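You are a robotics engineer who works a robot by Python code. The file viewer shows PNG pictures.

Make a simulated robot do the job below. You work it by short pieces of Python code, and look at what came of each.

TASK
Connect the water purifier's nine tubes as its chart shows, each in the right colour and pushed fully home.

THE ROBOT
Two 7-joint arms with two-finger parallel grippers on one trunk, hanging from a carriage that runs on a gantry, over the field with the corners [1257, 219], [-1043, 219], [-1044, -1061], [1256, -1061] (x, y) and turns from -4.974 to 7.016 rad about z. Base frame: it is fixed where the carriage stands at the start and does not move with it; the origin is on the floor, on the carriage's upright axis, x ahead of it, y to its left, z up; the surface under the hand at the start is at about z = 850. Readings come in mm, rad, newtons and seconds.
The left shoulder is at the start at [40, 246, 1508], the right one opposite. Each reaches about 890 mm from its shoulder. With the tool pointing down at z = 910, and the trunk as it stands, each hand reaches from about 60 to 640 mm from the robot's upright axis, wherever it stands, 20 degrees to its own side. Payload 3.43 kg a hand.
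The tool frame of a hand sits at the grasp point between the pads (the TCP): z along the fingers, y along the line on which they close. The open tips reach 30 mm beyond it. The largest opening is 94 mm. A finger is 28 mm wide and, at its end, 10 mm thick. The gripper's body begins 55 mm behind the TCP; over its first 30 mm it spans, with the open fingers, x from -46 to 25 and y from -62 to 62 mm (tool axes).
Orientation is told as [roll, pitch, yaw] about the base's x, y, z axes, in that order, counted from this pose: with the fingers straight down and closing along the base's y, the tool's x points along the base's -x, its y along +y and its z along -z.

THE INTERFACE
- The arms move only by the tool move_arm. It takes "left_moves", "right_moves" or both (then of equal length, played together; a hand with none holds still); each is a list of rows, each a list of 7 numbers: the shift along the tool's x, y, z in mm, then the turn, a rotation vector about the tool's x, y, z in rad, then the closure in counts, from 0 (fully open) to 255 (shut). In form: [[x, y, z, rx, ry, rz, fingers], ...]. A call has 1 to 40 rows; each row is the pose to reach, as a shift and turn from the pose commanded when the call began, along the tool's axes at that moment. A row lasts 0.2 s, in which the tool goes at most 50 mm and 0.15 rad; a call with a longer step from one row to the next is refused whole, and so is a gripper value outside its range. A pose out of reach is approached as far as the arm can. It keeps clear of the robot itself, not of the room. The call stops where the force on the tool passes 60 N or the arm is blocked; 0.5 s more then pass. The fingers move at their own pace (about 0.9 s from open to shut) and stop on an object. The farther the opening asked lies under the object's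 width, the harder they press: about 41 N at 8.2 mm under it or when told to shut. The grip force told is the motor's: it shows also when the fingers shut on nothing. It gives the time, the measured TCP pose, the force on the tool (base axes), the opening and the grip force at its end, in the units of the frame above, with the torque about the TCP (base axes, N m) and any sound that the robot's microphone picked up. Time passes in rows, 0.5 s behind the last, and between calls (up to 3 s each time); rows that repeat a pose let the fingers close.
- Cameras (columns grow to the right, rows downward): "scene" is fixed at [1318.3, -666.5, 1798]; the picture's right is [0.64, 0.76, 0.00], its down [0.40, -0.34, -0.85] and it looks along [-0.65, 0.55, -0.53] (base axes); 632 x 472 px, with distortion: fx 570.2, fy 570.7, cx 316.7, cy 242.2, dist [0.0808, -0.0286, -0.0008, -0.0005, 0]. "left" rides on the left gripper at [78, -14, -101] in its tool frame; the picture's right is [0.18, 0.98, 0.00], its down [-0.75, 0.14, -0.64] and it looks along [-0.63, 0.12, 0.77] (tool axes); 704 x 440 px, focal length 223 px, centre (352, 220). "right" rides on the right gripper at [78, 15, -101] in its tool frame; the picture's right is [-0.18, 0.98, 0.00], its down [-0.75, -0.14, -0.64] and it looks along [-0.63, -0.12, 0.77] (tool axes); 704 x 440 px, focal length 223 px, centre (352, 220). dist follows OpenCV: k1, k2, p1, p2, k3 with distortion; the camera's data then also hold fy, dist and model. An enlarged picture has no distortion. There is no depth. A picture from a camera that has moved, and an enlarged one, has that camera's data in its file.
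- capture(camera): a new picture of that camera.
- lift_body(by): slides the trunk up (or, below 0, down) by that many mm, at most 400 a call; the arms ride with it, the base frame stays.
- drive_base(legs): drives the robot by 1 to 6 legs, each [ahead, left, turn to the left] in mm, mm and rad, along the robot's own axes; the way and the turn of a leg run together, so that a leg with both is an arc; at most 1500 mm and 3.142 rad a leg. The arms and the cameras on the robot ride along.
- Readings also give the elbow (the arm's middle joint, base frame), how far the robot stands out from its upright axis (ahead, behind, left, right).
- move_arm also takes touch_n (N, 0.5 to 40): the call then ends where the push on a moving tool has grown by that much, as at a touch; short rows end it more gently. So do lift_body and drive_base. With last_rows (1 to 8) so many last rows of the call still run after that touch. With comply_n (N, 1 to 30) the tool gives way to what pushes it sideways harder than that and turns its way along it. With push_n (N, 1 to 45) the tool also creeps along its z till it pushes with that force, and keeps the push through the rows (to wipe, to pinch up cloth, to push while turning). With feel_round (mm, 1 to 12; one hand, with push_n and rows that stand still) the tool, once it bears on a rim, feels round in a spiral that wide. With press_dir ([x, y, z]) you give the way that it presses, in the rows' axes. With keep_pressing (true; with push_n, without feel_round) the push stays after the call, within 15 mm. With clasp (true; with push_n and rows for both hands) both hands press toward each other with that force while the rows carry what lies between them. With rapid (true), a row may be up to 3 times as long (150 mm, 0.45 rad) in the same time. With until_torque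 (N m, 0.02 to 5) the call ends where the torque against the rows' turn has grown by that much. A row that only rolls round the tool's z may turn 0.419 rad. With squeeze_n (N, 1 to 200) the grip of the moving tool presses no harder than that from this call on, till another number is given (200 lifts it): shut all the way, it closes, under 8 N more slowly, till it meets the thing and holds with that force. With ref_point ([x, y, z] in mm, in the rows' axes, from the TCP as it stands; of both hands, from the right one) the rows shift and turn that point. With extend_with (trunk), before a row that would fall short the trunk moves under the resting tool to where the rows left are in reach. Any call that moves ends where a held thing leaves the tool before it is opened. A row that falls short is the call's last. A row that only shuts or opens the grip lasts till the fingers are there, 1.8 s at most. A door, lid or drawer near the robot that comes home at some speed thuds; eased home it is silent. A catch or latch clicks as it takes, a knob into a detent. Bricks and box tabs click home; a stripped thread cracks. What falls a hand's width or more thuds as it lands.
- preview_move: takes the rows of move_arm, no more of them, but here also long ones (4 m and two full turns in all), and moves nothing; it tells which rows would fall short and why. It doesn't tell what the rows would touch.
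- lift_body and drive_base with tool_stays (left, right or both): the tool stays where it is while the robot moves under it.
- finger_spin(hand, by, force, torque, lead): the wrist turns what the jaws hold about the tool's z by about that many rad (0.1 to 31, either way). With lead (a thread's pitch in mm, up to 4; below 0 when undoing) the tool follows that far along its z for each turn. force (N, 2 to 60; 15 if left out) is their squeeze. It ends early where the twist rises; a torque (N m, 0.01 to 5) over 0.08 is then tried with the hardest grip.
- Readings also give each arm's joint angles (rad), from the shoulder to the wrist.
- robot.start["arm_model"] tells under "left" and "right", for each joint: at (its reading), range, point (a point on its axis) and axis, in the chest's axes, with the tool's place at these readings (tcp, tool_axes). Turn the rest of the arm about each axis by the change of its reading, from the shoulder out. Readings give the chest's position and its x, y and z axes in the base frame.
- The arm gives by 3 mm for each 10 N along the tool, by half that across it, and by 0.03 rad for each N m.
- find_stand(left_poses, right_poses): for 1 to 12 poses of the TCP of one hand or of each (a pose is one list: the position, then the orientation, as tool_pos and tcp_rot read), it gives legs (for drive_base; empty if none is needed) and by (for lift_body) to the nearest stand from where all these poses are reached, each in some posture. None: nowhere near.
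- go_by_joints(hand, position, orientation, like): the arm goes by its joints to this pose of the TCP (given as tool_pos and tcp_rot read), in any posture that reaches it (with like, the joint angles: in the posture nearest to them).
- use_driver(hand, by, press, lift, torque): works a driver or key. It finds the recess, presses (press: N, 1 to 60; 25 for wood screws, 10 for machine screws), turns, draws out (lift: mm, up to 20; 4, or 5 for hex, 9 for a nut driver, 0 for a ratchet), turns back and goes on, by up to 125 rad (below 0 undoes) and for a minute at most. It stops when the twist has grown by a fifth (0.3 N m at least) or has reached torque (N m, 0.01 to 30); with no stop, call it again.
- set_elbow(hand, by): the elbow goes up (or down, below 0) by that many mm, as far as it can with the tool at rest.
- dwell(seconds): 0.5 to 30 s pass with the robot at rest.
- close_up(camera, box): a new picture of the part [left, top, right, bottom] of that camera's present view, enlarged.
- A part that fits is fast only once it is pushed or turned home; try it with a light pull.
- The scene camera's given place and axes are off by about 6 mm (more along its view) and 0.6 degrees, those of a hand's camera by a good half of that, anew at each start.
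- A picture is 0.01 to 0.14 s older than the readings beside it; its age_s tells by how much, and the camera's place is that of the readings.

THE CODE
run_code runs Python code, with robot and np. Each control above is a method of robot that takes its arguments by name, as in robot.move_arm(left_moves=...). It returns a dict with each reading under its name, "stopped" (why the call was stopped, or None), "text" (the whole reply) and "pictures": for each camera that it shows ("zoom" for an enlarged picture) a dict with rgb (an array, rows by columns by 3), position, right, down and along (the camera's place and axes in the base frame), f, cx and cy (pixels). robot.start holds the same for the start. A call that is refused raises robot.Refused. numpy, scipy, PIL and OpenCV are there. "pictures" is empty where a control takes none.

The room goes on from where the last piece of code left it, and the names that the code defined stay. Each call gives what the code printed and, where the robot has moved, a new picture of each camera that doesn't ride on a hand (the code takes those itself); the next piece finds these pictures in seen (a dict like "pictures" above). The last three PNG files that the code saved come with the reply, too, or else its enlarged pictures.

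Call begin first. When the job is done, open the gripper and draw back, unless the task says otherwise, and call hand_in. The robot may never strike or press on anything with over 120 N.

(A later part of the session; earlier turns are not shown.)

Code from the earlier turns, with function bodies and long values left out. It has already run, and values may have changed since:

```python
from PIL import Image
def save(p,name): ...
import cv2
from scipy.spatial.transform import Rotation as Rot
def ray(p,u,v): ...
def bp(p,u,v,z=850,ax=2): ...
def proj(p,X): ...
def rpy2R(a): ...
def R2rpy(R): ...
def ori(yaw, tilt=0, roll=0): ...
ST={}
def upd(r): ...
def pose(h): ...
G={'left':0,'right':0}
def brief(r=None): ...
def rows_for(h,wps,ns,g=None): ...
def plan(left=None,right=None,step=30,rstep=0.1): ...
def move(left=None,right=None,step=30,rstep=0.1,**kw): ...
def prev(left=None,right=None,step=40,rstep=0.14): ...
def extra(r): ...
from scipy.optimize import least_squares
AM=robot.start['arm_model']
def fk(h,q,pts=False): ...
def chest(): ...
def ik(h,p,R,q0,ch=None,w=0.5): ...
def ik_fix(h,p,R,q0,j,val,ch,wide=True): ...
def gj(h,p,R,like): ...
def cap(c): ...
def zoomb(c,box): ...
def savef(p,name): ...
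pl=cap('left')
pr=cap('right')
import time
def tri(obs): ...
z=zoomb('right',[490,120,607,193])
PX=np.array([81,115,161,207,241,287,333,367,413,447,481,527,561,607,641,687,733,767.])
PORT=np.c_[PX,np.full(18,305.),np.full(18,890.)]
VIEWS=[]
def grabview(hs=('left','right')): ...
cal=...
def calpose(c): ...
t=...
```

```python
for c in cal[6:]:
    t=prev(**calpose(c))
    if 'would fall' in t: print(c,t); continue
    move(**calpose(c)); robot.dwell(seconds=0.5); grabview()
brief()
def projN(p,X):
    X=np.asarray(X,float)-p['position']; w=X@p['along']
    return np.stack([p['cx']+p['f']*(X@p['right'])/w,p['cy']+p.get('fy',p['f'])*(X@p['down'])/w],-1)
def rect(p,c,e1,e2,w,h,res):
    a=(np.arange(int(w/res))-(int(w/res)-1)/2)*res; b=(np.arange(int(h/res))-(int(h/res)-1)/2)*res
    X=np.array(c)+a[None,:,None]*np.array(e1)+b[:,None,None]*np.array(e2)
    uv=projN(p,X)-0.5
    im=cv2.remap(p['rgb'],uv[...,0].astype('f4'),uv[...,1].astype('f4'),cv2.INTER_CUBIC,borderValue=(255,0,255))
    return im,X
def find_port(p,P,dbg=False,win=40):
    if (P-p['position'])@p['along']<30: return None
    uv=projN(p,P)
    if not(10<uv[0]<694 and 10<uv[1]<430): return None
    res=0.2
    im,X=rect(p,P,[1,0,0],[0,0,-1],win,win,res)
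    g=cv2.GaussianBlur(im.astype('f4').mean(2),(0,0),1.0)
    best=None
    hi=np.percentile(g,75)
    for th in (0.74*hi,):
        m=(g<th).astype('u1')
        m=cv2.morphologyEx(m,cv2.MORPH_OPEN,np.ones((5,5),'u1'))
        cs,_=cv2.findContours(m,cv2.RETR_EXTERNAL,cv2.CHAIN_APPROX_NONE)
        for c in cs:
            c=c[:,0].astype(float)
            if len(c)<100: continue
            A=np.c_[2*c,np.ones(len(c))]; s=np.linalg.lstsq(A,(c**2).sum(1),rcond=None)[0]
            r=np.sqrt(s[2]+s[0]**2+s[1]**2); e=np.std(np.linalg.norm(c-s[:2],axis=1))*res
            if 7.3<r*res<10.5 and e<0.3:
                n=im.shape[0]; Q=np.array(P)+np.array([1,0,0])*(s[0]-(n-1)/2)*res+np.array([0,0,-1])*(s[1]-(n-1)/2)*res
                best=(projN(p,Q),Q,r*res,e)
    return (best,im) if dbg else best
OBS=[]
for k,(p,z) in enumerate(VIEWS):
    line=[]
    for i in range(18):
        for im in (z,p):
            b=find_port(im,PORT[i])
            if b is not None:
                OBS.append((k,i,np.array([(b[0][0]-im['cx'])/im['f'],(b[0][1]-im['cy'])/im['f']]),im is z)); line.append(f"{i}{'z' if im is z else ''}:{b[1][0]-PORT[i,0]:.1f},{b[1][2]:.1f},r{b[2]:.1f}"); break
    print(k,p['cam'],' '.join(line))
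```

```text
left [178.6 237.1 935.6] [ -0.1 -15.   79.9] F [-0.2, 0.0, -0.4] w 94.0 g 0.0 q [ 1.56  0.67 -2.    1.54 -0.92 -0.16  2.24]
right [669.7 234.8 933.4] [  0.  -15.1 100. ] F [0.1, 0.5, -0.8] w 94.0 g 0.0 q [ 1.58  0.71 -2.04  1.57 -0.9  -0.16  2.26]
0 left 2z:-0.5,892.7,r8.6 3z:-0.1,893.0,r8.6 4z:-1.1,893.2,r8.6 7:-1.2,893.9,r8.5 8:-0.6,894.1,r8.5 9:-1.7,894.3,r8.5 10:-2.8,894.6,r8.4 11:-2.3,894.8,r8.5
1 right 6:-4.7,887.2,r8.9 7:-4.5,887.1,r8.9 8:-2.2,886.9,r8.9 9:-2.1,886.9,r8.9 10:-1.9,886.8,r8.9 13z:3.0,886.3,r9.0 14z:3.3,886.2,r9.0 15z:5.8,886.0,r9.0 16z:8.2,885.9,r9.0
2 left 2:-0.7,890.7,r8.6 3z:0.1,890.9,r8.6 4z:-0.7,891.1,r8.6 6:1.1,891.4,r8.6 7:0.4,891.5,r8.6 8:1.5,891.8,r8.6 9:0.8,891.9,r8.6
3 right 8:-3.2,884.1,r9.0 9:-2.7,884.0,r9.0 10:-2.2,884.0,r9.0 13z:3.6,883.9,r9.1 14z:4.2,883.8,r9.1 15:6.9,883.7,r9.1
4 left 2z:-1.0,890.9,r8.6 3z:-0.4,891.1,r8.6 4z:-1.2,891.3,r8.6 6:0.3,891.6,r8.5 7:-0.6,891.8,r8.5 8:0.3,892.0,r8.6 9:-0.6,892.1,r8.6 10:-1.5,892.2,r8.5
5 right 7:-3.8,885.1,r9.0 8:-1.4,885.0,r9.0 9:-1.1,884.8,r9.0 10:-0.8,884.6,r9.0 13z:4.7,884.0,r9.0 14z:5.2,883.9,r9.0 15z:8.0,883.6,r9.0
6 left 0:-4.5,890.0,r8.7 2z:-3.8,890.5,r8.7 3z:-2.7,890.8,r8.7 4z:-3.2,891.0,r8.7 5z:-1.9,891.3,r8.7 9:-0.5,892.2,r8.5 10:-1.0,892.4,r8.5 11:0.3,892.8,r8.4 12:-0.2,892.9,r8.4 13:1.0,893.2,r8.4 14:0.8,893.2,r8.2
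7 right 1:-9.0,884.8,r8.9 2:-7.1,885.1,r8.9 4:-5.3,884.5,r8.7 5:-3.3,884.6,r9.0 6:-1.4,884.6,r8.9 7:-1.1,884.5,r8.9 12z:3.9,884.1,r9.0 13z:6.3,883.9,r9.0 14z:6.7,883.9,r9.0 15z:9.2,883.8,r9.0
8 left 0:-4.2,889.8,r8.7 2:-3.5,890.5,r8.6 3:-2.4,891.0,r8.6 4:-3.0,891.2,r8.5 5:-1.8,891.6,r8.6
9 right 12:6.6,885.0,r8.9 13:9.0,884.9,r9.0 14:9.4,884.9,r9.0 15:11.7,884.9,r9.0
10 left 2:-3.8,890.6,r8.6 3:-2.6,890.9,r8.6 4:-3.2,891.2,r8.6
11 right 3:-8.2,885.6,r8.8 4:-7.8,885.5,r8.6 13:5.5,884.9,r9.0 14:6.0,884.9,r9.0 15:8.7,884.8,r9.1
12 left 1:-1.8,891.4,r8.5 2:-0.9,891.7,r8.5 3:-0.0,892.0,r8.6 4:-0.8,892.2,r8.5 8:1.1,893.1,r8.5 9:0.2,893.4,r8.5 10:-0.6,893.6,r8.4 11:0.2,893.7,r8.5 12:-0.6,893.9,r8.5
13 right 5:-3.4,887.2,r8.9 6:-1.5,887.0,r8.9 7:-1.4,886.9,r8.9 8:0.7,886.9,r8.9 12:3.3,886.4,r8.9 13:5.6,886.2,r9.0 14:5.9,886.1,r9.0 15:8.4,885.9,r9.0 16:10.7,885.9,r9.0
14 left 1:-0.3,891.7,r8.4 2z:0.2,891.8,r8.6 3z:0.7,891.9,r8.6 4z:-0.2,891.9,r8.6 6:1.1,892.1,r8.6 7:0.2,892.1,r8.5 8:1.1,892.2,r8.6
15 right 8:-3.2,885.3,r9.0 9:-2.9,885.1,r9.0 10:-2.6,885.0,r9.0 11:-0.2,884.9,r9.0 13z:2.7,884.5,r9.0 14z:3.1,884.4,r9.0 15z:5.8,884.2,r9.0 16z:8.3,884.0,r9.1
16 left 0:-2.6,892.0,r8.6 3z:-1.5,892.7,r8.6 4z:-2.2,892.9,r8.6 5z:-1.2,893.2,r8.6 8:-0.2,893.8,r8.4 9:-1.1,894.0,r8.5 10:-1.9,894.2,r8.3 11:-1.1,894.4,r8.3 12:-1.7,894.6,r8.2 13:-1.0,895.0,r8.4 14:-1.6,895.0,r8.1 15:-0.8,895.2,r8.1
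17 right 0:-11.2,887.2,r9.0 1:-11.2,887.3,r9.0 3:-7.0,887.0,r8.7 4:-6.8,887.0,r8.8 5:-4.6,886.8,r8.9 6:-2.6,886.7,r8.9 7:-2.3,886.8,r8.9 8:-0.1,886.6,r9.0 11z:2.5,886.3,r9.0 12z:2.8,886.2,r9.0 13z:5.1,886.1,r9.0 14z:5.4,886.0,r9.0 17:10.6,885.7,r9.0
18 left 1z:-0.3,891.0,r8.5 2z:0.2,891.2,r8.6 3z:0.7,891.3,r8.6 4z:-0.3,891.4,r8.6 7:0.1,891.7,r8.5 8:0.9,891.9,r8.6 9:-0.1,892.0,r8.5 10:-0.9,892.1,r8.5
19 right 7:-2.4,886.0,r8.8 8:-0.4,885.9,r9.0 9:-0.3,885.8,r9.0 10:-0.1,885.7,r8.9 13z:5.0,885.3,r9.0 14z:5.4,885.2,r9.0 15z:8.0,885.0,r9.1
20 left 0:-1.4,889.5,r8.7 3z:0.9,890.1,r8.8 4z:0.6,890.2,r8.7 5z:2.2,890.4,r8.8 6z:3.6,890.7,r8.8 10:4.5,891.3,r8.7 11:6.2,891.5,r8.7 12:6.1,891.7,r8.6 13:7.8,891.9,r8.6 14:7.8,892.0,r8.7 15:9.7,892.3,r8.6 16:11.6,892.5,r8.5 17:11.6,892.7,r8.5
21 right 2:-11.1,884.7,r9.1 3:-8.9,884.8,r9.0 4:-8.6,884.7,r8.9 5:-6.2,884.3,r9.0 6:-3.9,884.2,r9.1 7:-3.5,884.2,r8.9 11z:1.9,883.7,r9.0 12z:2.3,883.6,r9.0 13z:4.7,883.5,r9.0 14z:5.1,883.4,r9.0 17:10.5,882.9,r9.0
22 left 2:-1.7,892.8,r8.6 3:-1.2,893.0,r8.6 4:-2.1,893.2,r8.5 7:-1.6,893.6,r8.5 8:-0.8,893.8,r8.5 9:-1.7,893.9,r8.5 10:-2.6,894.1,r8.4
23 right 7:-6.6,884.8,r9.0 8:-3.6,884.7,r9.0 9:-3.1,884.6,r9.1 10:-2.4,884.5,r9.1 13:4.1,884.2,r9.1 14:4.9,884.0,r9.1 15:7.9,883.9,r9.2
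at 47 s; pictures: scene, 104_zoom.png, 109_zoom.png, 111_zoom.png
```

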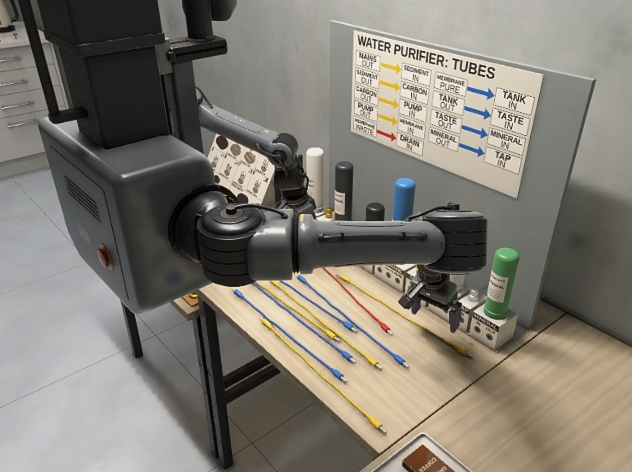

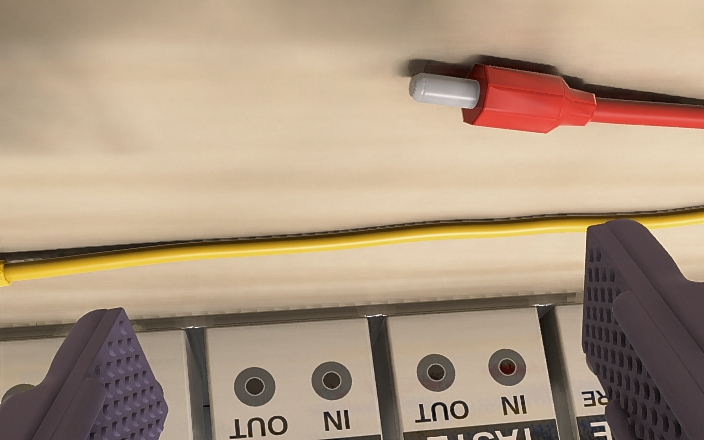

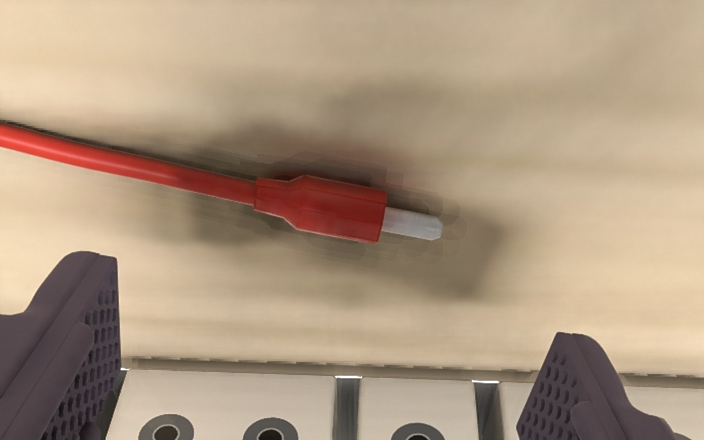

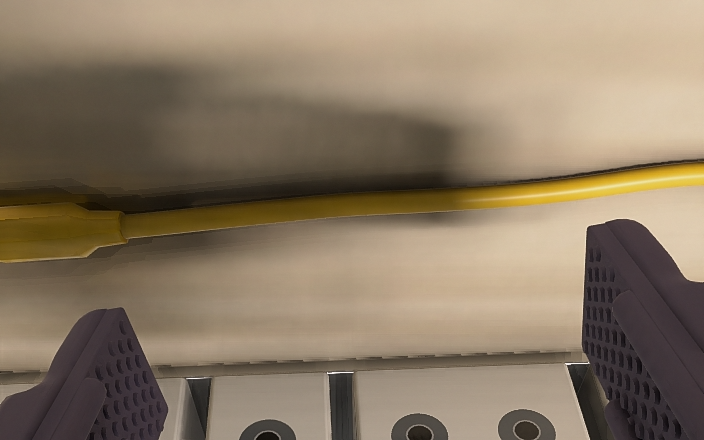

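```python
def camR(p): return np.c_[p['right'],p['down'],p['along']]
NOM={}
for c in('left','right'):
    L=[(p['tR'].T@(p['position']-p['tp']),p['tR'].T@camR(p)) for p,z in VIEWS if p['cam']==c]
    print(c,np.mean([l[0] for l in L],0),np.std([l[0] for l in L],0),np.std([l[1] for l in L],0).max())
    NOM[c]=(np.mean([l[0] for l in L],0),Rot.from_matrix([l[1] for l in L]).mean().as_matrix())
nv=len(VIEWS)
def unpack(x):
    he={'left':x[0:7],'right':x[7:14]}; px=x[14:32]; y0,sl,z0=x[32:35]
    P=np.c_[px,y0+sl*(px-420)/1000,np.full(18,z0)]
    return he,P,x[35:].reshape(nv,6)
ok=np.array([o[0] for o in OBS]); oi=np.array([o[1] for o in OBS]); ouv=np.array([o[2] for o in OBS]); oz=np.array([o[3] for o in OBS])
def resid(x):
    he,P,dv=unpack(x); Cs=[];Rs=[];fs=[]
    dR=Rot.from_rotvec(dv[:,3:]/1000).as_matrix()
    HR={c:NOM[c][1]@Rot.from_rotvec(he[c][3:6]/1000).as_matrix() for c in he}
    for k,(p,z) in enumerate(VIEWS):
        c=p['cam']; tR=dR[k]@p['tR']; Cs.append(p['tp']+dv[k,:3]+tR@(NOM[c][0]+he[c][:3])); Rs.append(tR@HR[c]); fs.append(1+he[c][6]/1000)
    Cs=np.array(Cs);Rs=np.array(Rs);fs=np.array(fs)
    Xc=np.einsum('nij,ni->nj',Rs[ok],P[oi]-Cs[ok])
    e=(Xc[:,:2]/Xc[:,2:]*fs[ok,None]-ouv)*222.7/np.where(oz,0.08,0.15)[:,None]
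    return np.r_[e.ravel(),(dv[:,:3]/0.6).ravel(),(dv[:,3:]/3).ravel(),x[0:3]/3,x[7:10]/3,x[3:6]/10,x[10:13]/10,x[6]/10,x[13]/10]
x0=np.r_[np.zeros(14),PX,305,0,890,np.zeros(nv*6)]
s=least_squares(resid,x0,loss='soft_l1',max_nfev=40)
he,P,dv=unpack(s.x); print({k:v.round(2) for k,v in he.items()}); print(P.round(2)); print(np.diff(P[:,0]).round(2))
print(dv.std(0).round(2), 'pix rms',np.std(s.fun[:2*len(OBS)]))
cov=np.linalg.inv(s.jac.T@s.jac); print(np.sqrt(np.diag(cov))[:35].round(2))
save(VIEWS[-1][0],'a.png')
```

```text
left [  77.10854699  -14.05263414 -102.00432167] [1.04006599 0.71024592 1.05717939] 0.0013141540351563937
right [  76.81497856   14.29053718 -100.52509367] [1.20337721 1.0015454  1.05425298] 0.0014991525516980765
{'left': array([ 0.67,  0.45, -0.09,  5.97,  5.39,  4.52,  1.11]), 'right': array([-4.42, -3.18,  2.66, -4.32,  2.64, -1.87,  6.88])}
[[ 74.8  309.07 886.35]
 [108.87 309.06 886.35]
 [157.09 309.04 886.35]
 [205.07 309.02 886.35]
 [239.16 309.   886.35]
 [287.24 308.98 886.35]
 [335.13 308.96 886.35]
 [369.14 308.94 886.35]
 [417.12 308.92 886.35]
 [451.01 308.91 886.35]
 [484.93 308.89 886.35]
 [532.73 308.87 886.35]
 [566.64 308.85 886.35]
 [614.37 308.83 886.35]
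 [648.26 308.82 886.35]
 [696.04 308.8  886.35]
 [743.64 308.78 886.35]
 [777.39 308.76 886.35]]
[34.07 48.21 47.98 34.09 48.08 47.89 34.01 47.99 33.88 33.92 47.8  33.91
 47.73 33.89 47.79 47.6  33.75]
[0.59 0.75 0.43 1.09 0.86 1.05] pix rms 0.2031958174499206
[1.16 1.03 1.31 3.24 2.06 1.48 4.04 1.4  1.22 1.29 3.15 2.06 1.47 4.3
 0.99 0.96 0.86 0.83 0.83 0.86 0.87 0.88 0.9  0.91 0.91 0.92 0.93 0.95
 0.98 1.07 1.21 1.32 0.66 2.19 0.99]
at 47 s; pictures: a.png
```

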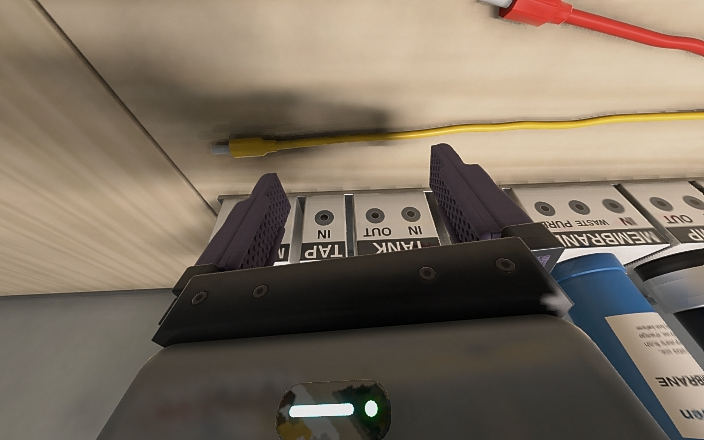

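```python
SP=np.r_[0,np.cumsum([34,48,48,34,48,48,34,48,34,34,48,34,48,34,48,48,34])]
def orth(M): 
    U,_,V=np.linalg.svd(M); return U@V
def unpack2(x):
    he={'left':x[0:7],'right':x[7:14]}; x0,y0,sl,z0=x[14:18]
    P=np.c_[x0+SP,y0+sl*(SP-350)/1000,np.full(18,z0)]
    return he,P,x[18:].reshape(nv,6)
CR=[orth(camR(p)) for p,z in VIEWS]
def resid2(x,sp=0.5,sr=2):
    he,P,dv=unpack2(x); Cs=[];Rs=[];fs=[]
    dR=Rot.from_rotvec(dv[:,3:]/1000).as_matrix()
    HR={c:Rot.from_rotvec(he[c][3:6]/1000).as_matrix() for c in he}
    for k,(p,z) in enumerate(VIEWS):
        c=p['cam']; Cs.append(p['position']+dv[k,:3]+CR[k]@he[c][:3]); Rs.append(dR[k]@CR[k]@HR[c]); fs.append(1+he[c][6]/1000)
    Cs=np.array(Cs);Rs=np.array(Rs);fs=np.array(fs)
    Xc=np.einsum('nij,ni->nj',Rs[ok],P[oi]-Cs[ok])
    e=(Xc[:,:2]/Xc[:,2:]*fs[ok,None]-ouv)*222.7/np.where(oz,0.04,0.06)[:,None]
    return np.r_[e.ravel(),(dv[:,:3]/sp).ravel(),(dv[:,3:]/sr).ravel(),x[0:3]/3,x[7:10]/3,x[3:6]/10,x[10:13]/10,x[6]/10,x[13]/10]
x0=np.r_[np.zeros(14),75,309,0,886,np.zeros(nv*6)]
for sp,sr in((0.5,2),(0.1,0.3)):
    s=least_squares(resid2,x0,args=(sp,sr),loss='soft_l1',max_nfev=40); x0=s.x
    he,P,dv=unpack2(s.x); print({k:v.round(2) for k,v in he.items()}); print(s.x[14:18].round(2))
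    print(dv.std(0).round(2), 'pix rms',np.std(s.fun[:2*len(OBS)]))
    cov=np.linalg.inv(s.jac.T@s.jac); print(np.sqrt(np.diag(cov))[:18].round(2))
save(VIEWS[-1][0],'a.png')
```

```text
{'left': array([ 3.77, -0.7 ,  0.34,  4.59,  2.64,  4.66, -0.84]), 'right': array([-0.24,  2.59,  5.49, -2.33,  0.51, -1.85,  0.76])}
[ 72.53 308.87  -0.98 886.29]
[0.53 0.55 0.36 1.26 0.78 1.02] pix rms 0.5801215635333296
[0.65 0.82 1.09 2.25 1.51 0.99 2.58 0.64 0.85 1.21 2.3  1.5  1.05 2.81
 0.56 0.56 1.59 0.79]
{'left': array([ 3.83, -0.82,  0.07,  4.16,  2.93,  4.41, -0.29]), 'right': array([-0.31,  2.61,  5.56, -2.58,  0.73, -2.03,  0.28])}
[ 7.2470e+01  3.0872e+02 -5.7000e-01  8.8639e+02]
[0.59 0.58 0.42 1.03 0.6  0.78] pix rms 0.6937370225954316
[0.24 0.34 0.43 0.68 0.54 0.26 1.14 0.23 0.32 0.39 0.68 0.5  0.35 0.99
 0.22 0.2  0.55 0.32]
at 47 s; pictures: a.png
```

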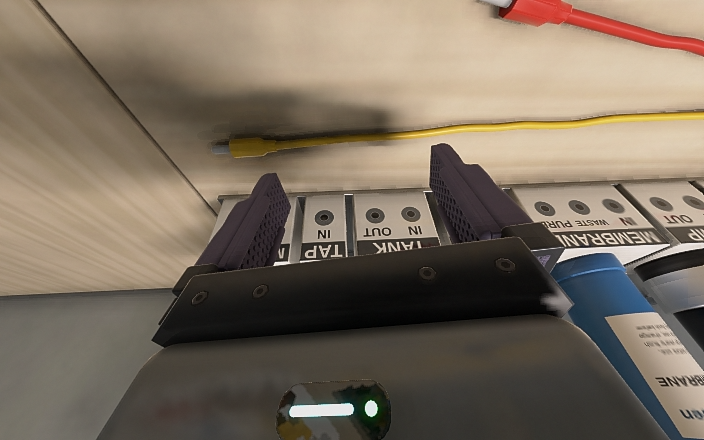

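```python
r=robot.capture(camera='left'); print(r.keys())
for i in range(3):
    upd(robot.dwell(seconds=0.5))
    for c in('left','right'):
        p=cap(c); print(c,p['tp'],ST[c+'_tcp_rot'],(p['tR'].T@(p['position']-p['tp'])).round(2),(p['tR'].T@camR(p)).round(4).ravel())
OPENIM={c:zoomb(c,[235,110,470,257]) for c in('left','right')}
G['left']=G['right']=255
upd(robot.move_arm(left_moves=[[0,0,0,0,0,0,255]]*2,right_moves=[[0,0,0,0,0,0,255]]*2)); brief()
SHUT={c:zoomb(c,[293,130,410,203]) for c in('left','right')}
save(SHUT['left'],'a.png'); save(SHUT['right'],'b.png'); save(cap('left'),'c.png')
```

```text
dict_keys(['stopped', 'text', 'taken', 'pictures'])
left [178.6 237.  935.5] [-0.001, -0.261, 1.394] [  76.88  -14.48 -103.32] [ 1.840e-01 -7.527e-01 -6.320e-01  9.830e-01  1.406e-01  1.187e-01
 -5.000e-04 -6.431e-01  7.658e-01]
right [669.9 234.6 933.3] [0.0, -0.263, 1.745] [  78.29   14.17 -101.13] [-0.1852 -0.7543 -0.6299  0.9827 -0.143  -0.1176 -0.0014 -0.6408  0.7678]
left [178.6 237.  935.5] [-0.001, -0.261, 1.394] [  76.88  -14.48 -103.32] [ 1.840e-01 -7.528e-01 -6.320e-01  9.830e-01  1.406e-01  1.187e-01
 -5.000e-04 -6.431e-01  7.658e-01]
right [669.8 234.6 933.3] [0.0, -0.263, 1.745] [  78.3    14.08 -101.13] [-0.1852 -0.7543 -0.6299  0.9827 -0.143  -0.1176 -0.0014 -0.6408  0.7677]
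left [178.6 237.  935.5] [-0.001, -0.261, 1.394] [  76.88  -14.48 -103.32] [ 1.839e-01 -7.527e-01 -6.321e-01  9.830e-01  1.406e-01  1.186e-01
 -4.000e-04 -6.431e-01  7.657e-01]
right [669.8 234.6 933.3] [0.0, -0.263, 1.745] [  78.3    14.08 -101.13] [-0.1851 -0.7543 -0.6299  0.9828 -0.1429 -0.1175 -0.0014 -0.6408  0.7677]
left [178.7 237.1 935.6] [ -0.1 -15.   80.4] F [0.4, 0.3, -0.7] w 0.0 g 30.2 q [ 1.59  0.66 -2.05  1.55 -0.9  -0.14  2.27]
right [669.7 234.6 933.7] [  0.1 -15.1  99.8] F [-0.2, 0.3, -0.1] w 0.4 g 32.2 q [ 1.59  0.71 -2.05  1.58 -0.9  -0.16  2.26]
at 50 s; pictures: scene, a.png, b.png, c.png
```

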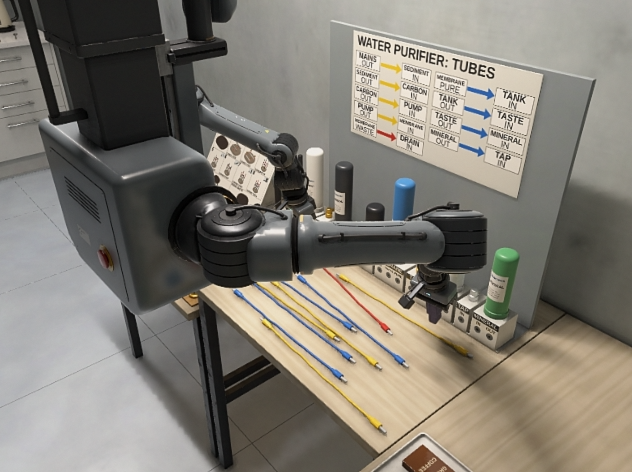

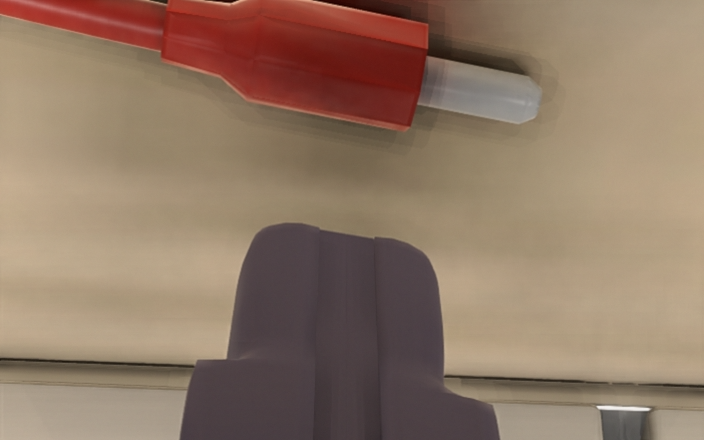

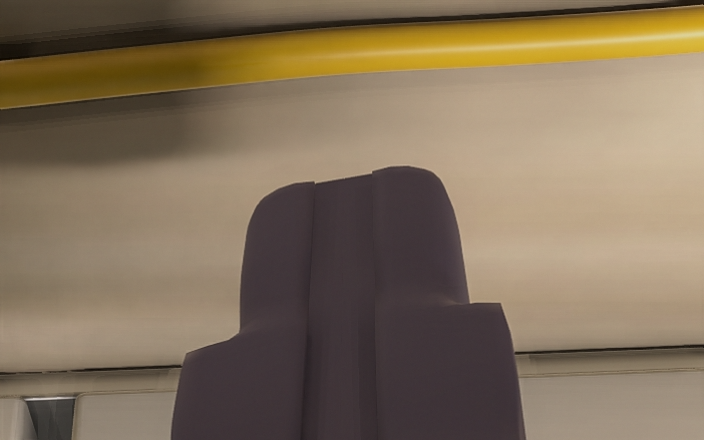

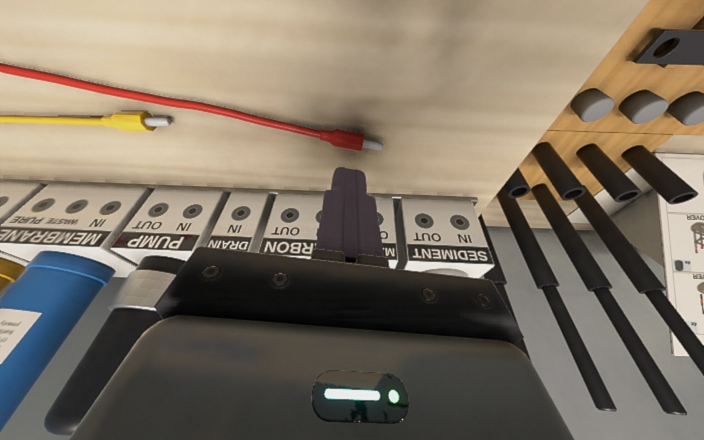

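```python
s=least_squares(resid2,x0,args=(0.6,1.2),loss='soft_l1',max_nfev=40)
HE,PORT,dv=unpack2(s.x); PORT=PORT.copy(); print(HE,s.x[14:18])
MOUNT={}
NP={'left':np.array([77.6,-14.2,-101.3]),'right':np.array([77.5,14.5,-101.])}
for c in HE:
    MOUNT[c]=(NP[c]+NOM[c][1]@HE[c][:3],NOM[c][1]@Rot.from_rotvec(HE[c][3:6]/1000).as_matrix()); print(c,MOUNT[c][0].round(2))
def withpose(p,C,Rc):
    q=dict(p); q['position']=np.array(C,float); q['right'],q['down'],q['along']=Rc.T; return q
def fix(p,avg=True):
    c=p['cam']; Rn=orth(camR(p)); C=p['position']+Rn@HE[c][:3]; Rc=Rn@Rot.from_rotvec(HE[c][3:6]/1000).as_matrix()
    if avg:
        C=(C+p['tp']+p['tR']@MOUNT[c][0])/2; Rc=orth(2*Rc+p['tR']@MOUNT[c][1])
    q=withpose(p,C,Rc); q['eR']=Rc@MOUNT[c][1].T; q['ep']=C-q['eR']@MOUNT[c][0]
    return q
def intool(p): return withpose(p,*MOUNT[p['cam']])
print('left seam tip',bp(intool(SHUT['left']),348,232,0,1),bp(intool(SHUT['left']),348,232,30,2))
print('right seam tip',bp(intool(SHUT['right']),344,178,0,1),bp(intool(SHUT['right']),344,178,30,2))
for c,uvs in(('left',[(118,258),(558,333)]),('right',[(122,308),(587,226)])):
    z=[v[1] for v in VIEWS if v[0]['cam']==c][0]
    print(c,[bp(intool(z),*uv,30,2).round(1) for uv in uvs])
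# refined views
RV=[]
for k,(p,z) in enumerate(VIEWS):
    c=p['cam']; C=p['position']+dv[k,:3]+CR[k]@HE[c][:3]; Rc=Rot.from_rotvec(dv[k,3:]/1000).as_matrix()@CR[k]@Rot.from_rotvec(HE[c][3:6]/1000).as_matrix()
    RV.append((withpose(p,C,Rc),withpose(z,C,Rc)))
ims=[]
for k in (0,2,6,8,14,16,18,22):
    im,_=rect(RV[k][1],[178,255,857],[1,0,0],[0,-1,0],70,40,0.2); im=im.copy()
    for x in range(0,350,50): cv2.line(im,(x,0),(x,8),(0,0,0),1)
    cv2.putText(im,str(k),(5,190),0,0.6,(0,0,0),2); ims.append(im)
Image.fromarray(np.vstack([np.hstack(ims[i:i+2]) for i in range(0,8,2)])).save('a.png')
```

```text
{'left': array([ 3.40995766, -0.57453176,  0.17305051,  4.67592309,  3.33827209,
        4.37820184, -1.06592305]), 'right': array([-0.56487411,  2.65229748,  5.49589576, -2.97123202,  1.14152471,
       -2.15880232,  0.84763913])} [ 7.27134655e+01  3.08883833e+02 -3.11477564e-01  8.86488808e+02]
left [  78.55  -10.91 -100.8 ]
right [ 72.14  12.92 -98.48]
left seam tip [19.55433914  0.         18.73971245] [13.99694395  1.02759915 30.        ]
right seam tip [ 9.31078946  0.         39.86896446] [13.79251195  0.92148417 30.        ]
left [array([ 13.6, -46.8,  30. ]), array([13.3, 49. , 30. ])]
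right [array([ 13.5, -47.7,  30. ]), array([13.7, 49.3, 30. ])]
at 50 s; pictures: a.png
```

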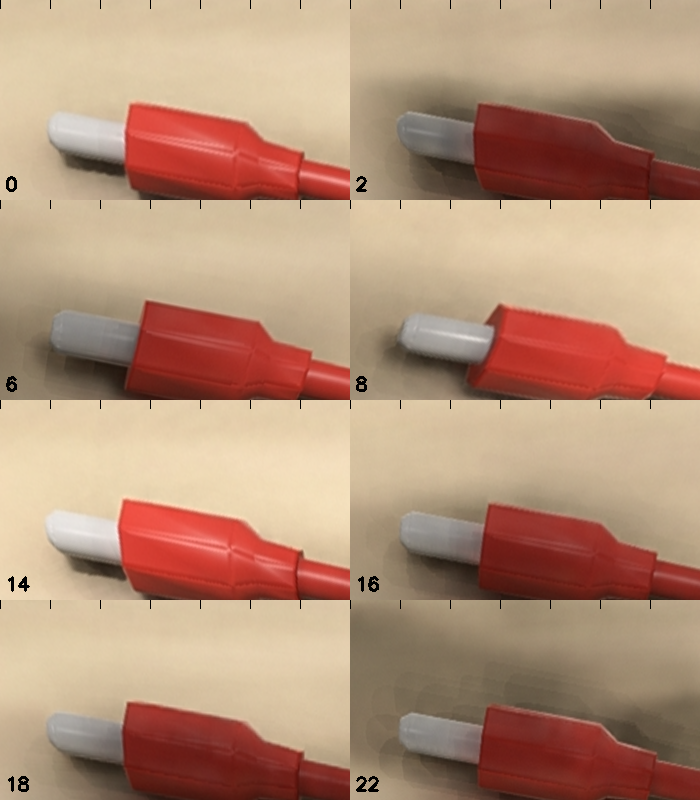

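```python
YOFF=1.0
def g4w(w): return int(round(255*(1-w/94)))
G['left']=G['right']=0
move(left=([200,120,1130],ori(75,-10)),right=([620,120,1130],ori(105,-10)))
upd(robot.dwell(seconds=0.5)); brief()
def topmap(ps,x0=0,x1=900,y0=-150,y1=350,res=0.8,z=855,grid=50):
    c=[(x0+x1)/2,(y0+y1)/2,z]; out=None;best=None
    for p in ps:
        im,X=rect(p,c,[1,0,0],[0,-1,0],x1-x0,y1-y0,res)
        uv=projN(p,X); d=X-p['position']; H,W=p['rgb'].shape[:2]
        okm=(uv[...,0]>1)&(uv[...,0]<W-1)&(uv[...,1]>1)&(uv[...,1]<H-1)&(d@p['along']>0)
        if p['cam']!='scene':
            vn=(d@p['down'])/(d@p['along'])*222.7+220; okm&=vn<p.get('vmax',140)
        sc=np.where(okm,p['f']/np.linalg.norm(d,axis=2),0)
        if out is None: out=np.zeros_like(im); best=np.zeros(sc.shape)
        m=sc>best; out[m]=im[m]; best[m]=sc[m]
    out=np.ascontiguousarray(out)
    if grid:
        for x in range(int(np.ceil(x0/grid))*grid,int(x1),grid):
            u=int((x-x0)/res); cv2.line(out,(u,0),(u,8),(255,255,255),1); cv2.putText(out,str(x),(u-12,20),0,0.38,(255,255,255),1)
            for y in range(int(np.ceil(y0/grid))*grid,int(y1),grid): cv2.circle(out,(u,int((y1-y)/res)),1,(0,0,0),-1)
        for y in range(int(np.ceil(y0/grid))*grid,int(y1),grid):
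            v=int((y1-y)/res); cv2.putText(out,str(y),(2,v+4),0,0.38,(255,255,255),1)
    return out
def shots(c): return [fix(cap(c))]+[fix(zoomb(c,[u,0,u+235,147])) for u in(117,352)]
ps=shots('left')+shots('right')
Image.fromarray(topmap(ps)).save('a.png')
```

```text
left [ 196.9  119.4 1128.9] [-0.2 10.1 74.8] F [0.2, 0.1, -0.1] w 93.9 g 0.1 q [ 2.12  0.58 -2.17  1.83 -1.31  0.51  2.43]
right [ 620.5  119.  1131.4] [ -0.3   9.9 104.9] F [0.3, 0.7, 0.1] w 93.4 g 0.0 q [ 2.12  0.56 -2.14  1.85 -1.31  0.51  2.51]
at 53 s; pictures: scene, a.png
```

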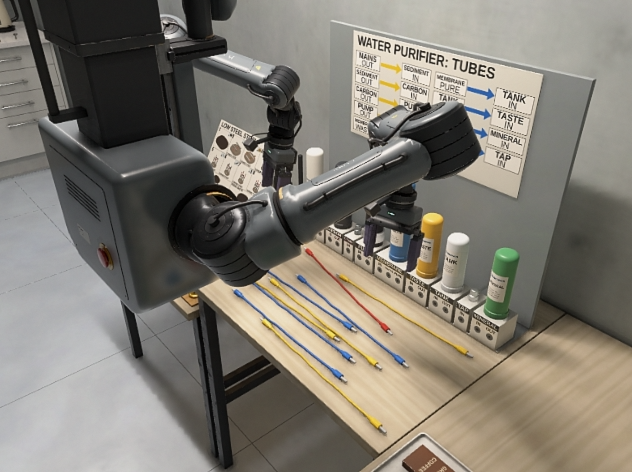

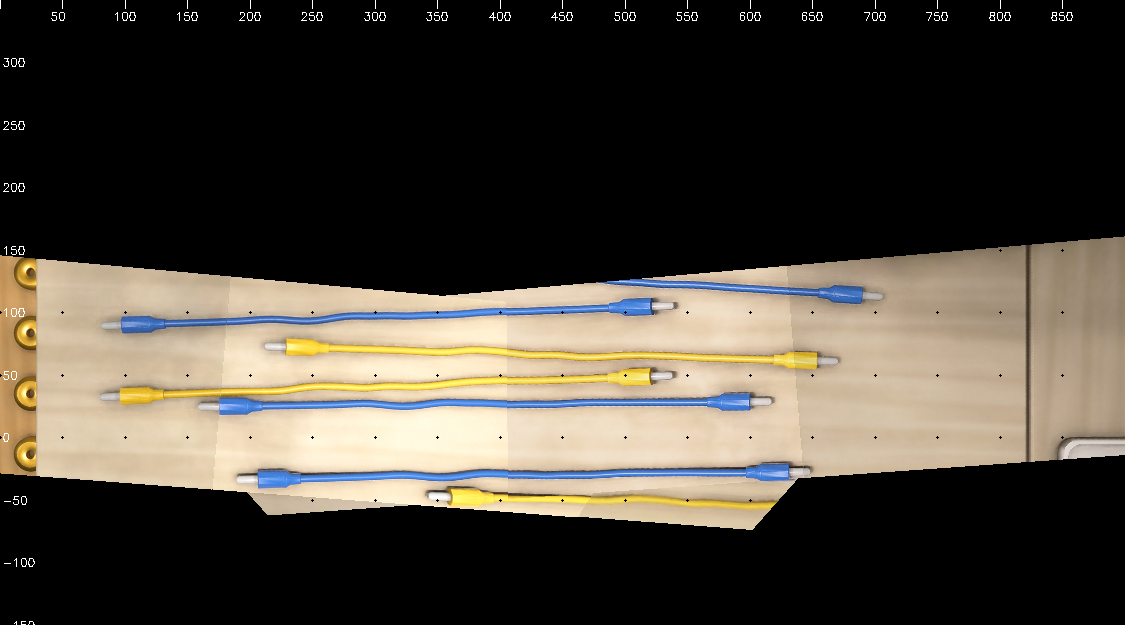

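```python
MASK={}
for c,poly in(('left',[(276,150),(248,150),(183,228),(158,232),(132,290),(156,320),(66,440),(606,440),(525,340),(512,292),(505,268),(480,262),(458,208),(432,177),(412,177),(405,215),(419,266),(250,244),(278,195)]),
              ('right',[(280,170),(258,170),(228,207),(198,260),(176,265),(148,342),(95,440),(660,440),(575,315),(568,240),(545,218),(530,218),(445,139),(427,141),(427,182),(450,240),(278,262),(294,205)])):
    m=np.ones((440,704),'u1'); cv2.fillPoly(m,[np.array(poly)],0); MASK[c]=m
def mosaic(ps,c,e1,e2,w,h,res):
    out=None
    for p in ps:
        im,X=rect(p,c,e1,e2,w,h,res); uv=projN(p,X); d=X-p['position']; H,W=p['rgb'].shape[:2]; dep=d@p['along']
        okm=(uv[...,0]>1)&(uv[...,0]<W-1)&(uv[...,1]>1)&(uv[...,1]<H-1)&(dep>0)
        if p['cam']!='scene':
            un=np.clip((d@p['right'])/dep*222.7+352,0,703).astype(int); vn=np.clip((d@p['down'])/dep*222.7+220,0,439).astype(int)
            okm&=MASK[p['cam']][vn,un]>0
        sc=np.where(okm,p['f']/np.linalg.norm(d,axis=2),0)
        if out is None: out=np.zeros_like(im); best=np.zeros(sc.shape)
        m=sc>best; out[m]=im[m]; best[m]=sc[m]
    return np.ascontiguousarray(out)
def topmap(ps,x0=0,x1=900,y0=-130,y1=350,res=0.8,z=855,grid=50):
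    out=mosaic(ps,[(x0+x1)/2,(y0+y1)/2,z],[1,0,0],[0,-1,0],x1-x0,y1-y0,res)
    for x in range(int(np.ceil(x0/grid))*grid,int(x1),grid):
        u=int((x-x0)/res); cv2.putText(out,str(x),(u-12,out.shape[0]-6),0,0.38,(255,0,255),1)
        for y in range(int(np.ceil(y0/grid))*grid,int(y1),grid): cv2.circle(out,(u,int((y1-y)/res)),1,(0,0,0),-1)
    for y in range(int(np.ceil(y0/grid))*grid,int(y1),grid):
        cv2.putText(out,str(y),(2,int((y1-y)/res)+4),0,0.38,(255,0,255),1)
    return out
allv=[v for pz in RV for v in pz]
face=mosaic(allv,[425,308.9,900],[1,0,0],[0,0,-1],780,100,0.33)
Image.fromarray(np.vstack([face[:,:1181],face[:,1181:2362]])).save('a.png')
move(left=([200,220,1200],ori(80,-12)),right=([560,220,1200],ori(105,-12))); upd(robot.dwell(seconds=0.5))
ps2=shots('left')+shots('right')
Image.fromarray(topmap(ps+ps2)).save('b.png')
Image.fromarray(topmap(ps2[3:],x0=300,x1=820,y0=280,y1=420,res=0.45,z=930,grid=20)).save('c.png')
```

```text
at 55 s; pictures: scene, a.png, b.png, c.png
```

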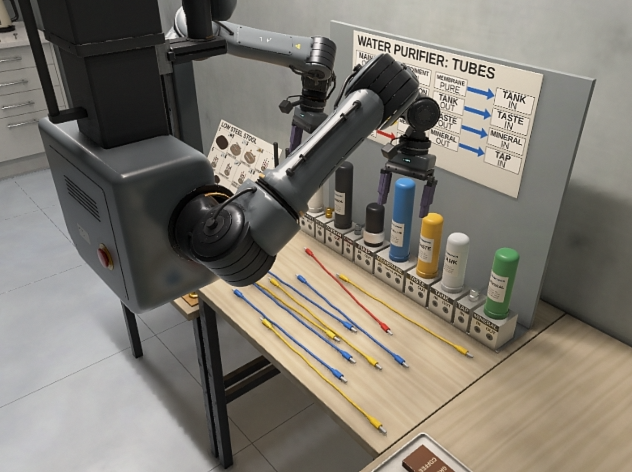

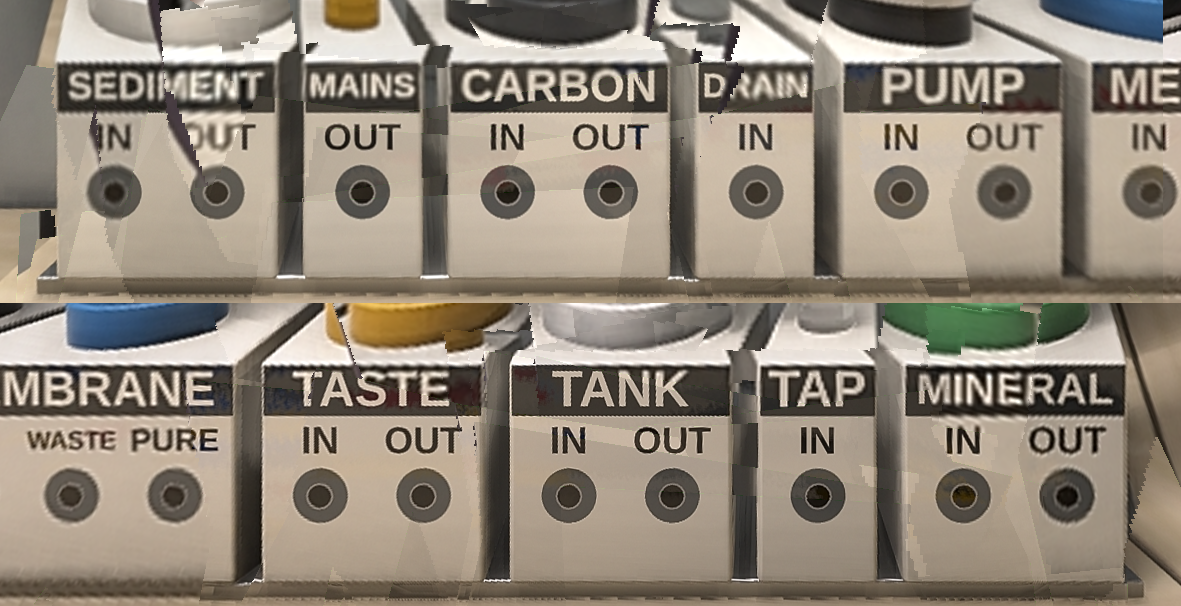

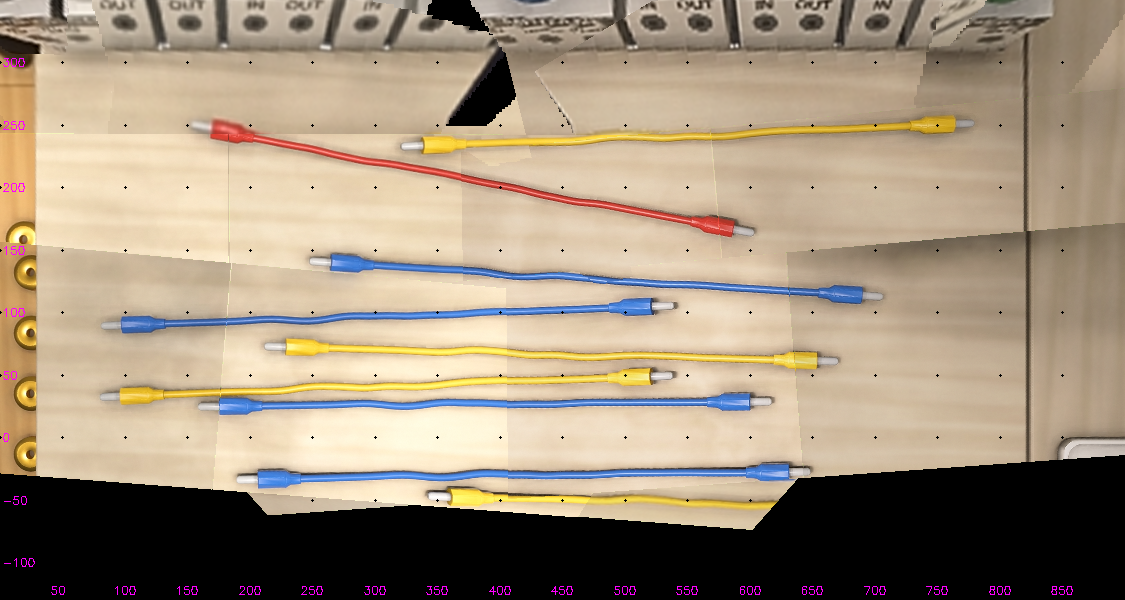

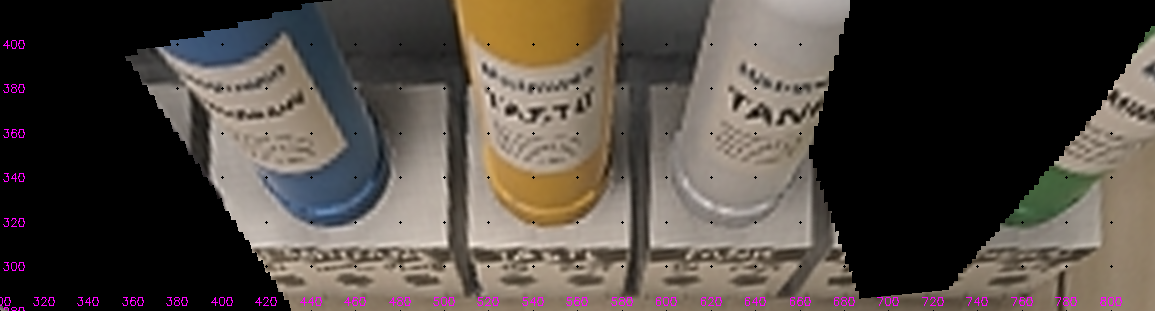

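```python
TILT=18; TABLE=850.; AXH=7.0
def hv(yaw): return np.array([np.cos(np.radians(yaw)),np.sin(np.radians(yaw)),0])
def grasp_pose(F,yaw,tilt=TILT,back=2.5,clear=0.8):
    # F: centre of the sleeve's front face, on the axis
    R=ori(yaw,tilt); t=np.radians(tilt)
    corner=np.array(F,float)-hv(yaw)*back+np.array([0,0,-AXH+clear+28*np.sin(t)])
    return corner-R@np.array([-14,YOFF,30]),R
def chest_at(x,y,hd,z=1360): return np.array([x,y,z],float),Rot.from_euler('z',hd,degrees=True).as_matrix()
def margins(h,poses,ch):
    out=[]; q=np.array([1.6,0.6,-2.05,1.6,-0.95,-0.2,1.8]); rg=np.array(AM[h]['range'])
    for p,R in poses:
        q,e=ik_fix(h,p,R,q,2,-2.05,ch); out.append((round(e,1),q.round(2)))
    return out
poses=[grasp_pose([338,234,857],182),grasp_pose([200,230,900],135),grasp_pose(PORT[0],90)]
for b in[(-50,-333,90),(0,-300,80),(-60,-280,80),(0,-280,75),(-60,-280,70)]:
    print(b); 
    for m in margins('right',poses,chest_at(*b)): print('   ',m)
```

```text
(-50, -333, 90)
    (np.float64(0.0), array([ 1.34,  0.66, -2.05,  0.76, -0.91,  0.6 ,  0.23]))
    (np.float64(0.0), array([ 1.5 ,  0.81, -2.05,  1.55, -0.72, -0.02,  1.51]))
    (np.float64(0.0), array([ 1.45,  0.27, -2.05,  1.19, -0.87, -0.18,  2.53]))
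(0, -300, 80)
    (np.float64(0.0), array([ 1.36,  0.45, -2.05,  0.84, -0.91,  0.52,  0.32]))
    (np.float64(0.0), array([ 1.5 ,  0.52, -2.05,  1.52, -0.74, -0.05,  1.6 ]))
    (np.float64(0.0), array([ 1.42, -0.05, -2.05,  1.03, -0.91, -0.15,  2.53]))
(-60, -280, 80)
    (np.float64(0.0), array([ 1.35,  0.53, -2.05,  0.8 , -0.94,  0.56,  0.2 ]))
    (np.float64(0.0), array([ 1.5 ,  0.68, -2.05,  1.58, -0.73, -0.04,  1.5 ]))
    (np.float64(0.0), array([ 1.45,  0.14, -2.05,  1.24, -0.89, -0.21,  2.52]))
(0, -280, 75)
    (np.float64(0.0), array([ 1.36,  0.36, -2.05,  0.81, -0.93,  0.52,  0.3 ]))
    (np.float64(0.0), array([ 1.5 ,  0.43, -2.05,  1.51, -0.74, -0.05,  1.6 ]))
    (np.float64(0.0), array([ 1.42, -0.14, -2.05,  1.02, -0.92, -0.16,  2.52]))
(-60, -280, 70)
    (np.float64(14.1), array([ 1.28,  0.14, -2.05,  0.33, -1.08,  0.68, -0.01]))
    (np.float64(0.0), array([ 1.03, -0.61, -2.05, -0.88, -1.26,  0.72,  0.38]))
    (np.float64(0.0), array([ 1.02, -0.8 , -2.05, -0.59, -0.96,  0.25,  1.64]))
at 55 s; pictures: none, as the robot has not moved
```

```python
def base():
    c,C=chest(); return c[0],c[1],np.degrees(np.arctan2(C[1,0],C[0,0]))
def drive(x,y,hd=90,**kw):
    bx,by,bh=base(); d=Rot.from_euler('z',-bh,degrees=True).apply([x-bx,y-by,0]); legs=[[float(d[0]),float(d[1]),0]]
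    if abs(hd-bh)>1.5: legs.append([0,0,float(np.radians(hd-bh))])
    r=upd(robot.drive_base(legs=legs,**kw))
    if r['stopped']: print('STOPPED',r['stopped'])
    return r
def parkpose(h,z=1190,ahead=410,side=290):
    bx,by,bh=base(); sg=1 if h=='left' else -1
    return np.array([bx,by,z])+hv(bh)*ahead+hv(bh+90)*side*sg, ori(bh-30*sg,0)
def safemove(**kw):
    t=prev(**{k:v for k,v in kw.items() if k in('left','right')})
    if 'would fall' in t: print(t); raise RuntimeError('short')
    return move(**kw)
safemove(left=parkpose('left'),right=([680,130,1080],ori(125,10)))
drive(-30,-290)
G['right']=g4w(34)
p,R=grasp_pose([338,234,857],182)
safemove(right=(p+[0,0,45],R)); upd(robot.dwell(seconds=0.5)); brief()
pc=cap('right'); z=zoomb('right',[273,75,430,173]); save(pc,'a.png'); save(z,'b.png')
```

```text
left [-322.8  117.4 1189.9] [ 0.1  0.2 60.4] F [0.5, 0.3, -0.1] w 93.9 g 0.0 q [ 2.5   0.85 -2.34  2.13 -1.27  0.47  2.17]
right [366.2 237.3 929.9] [   0.   -18.  -178.1] F [-0.2, 0.5, 0.2] w 34.2 g 0.0 q [ 1.63  0.91 -2.2   1.29 -0.88  0.48  0.44]
at 63 s; pictures: scene, a.png, b.png
```

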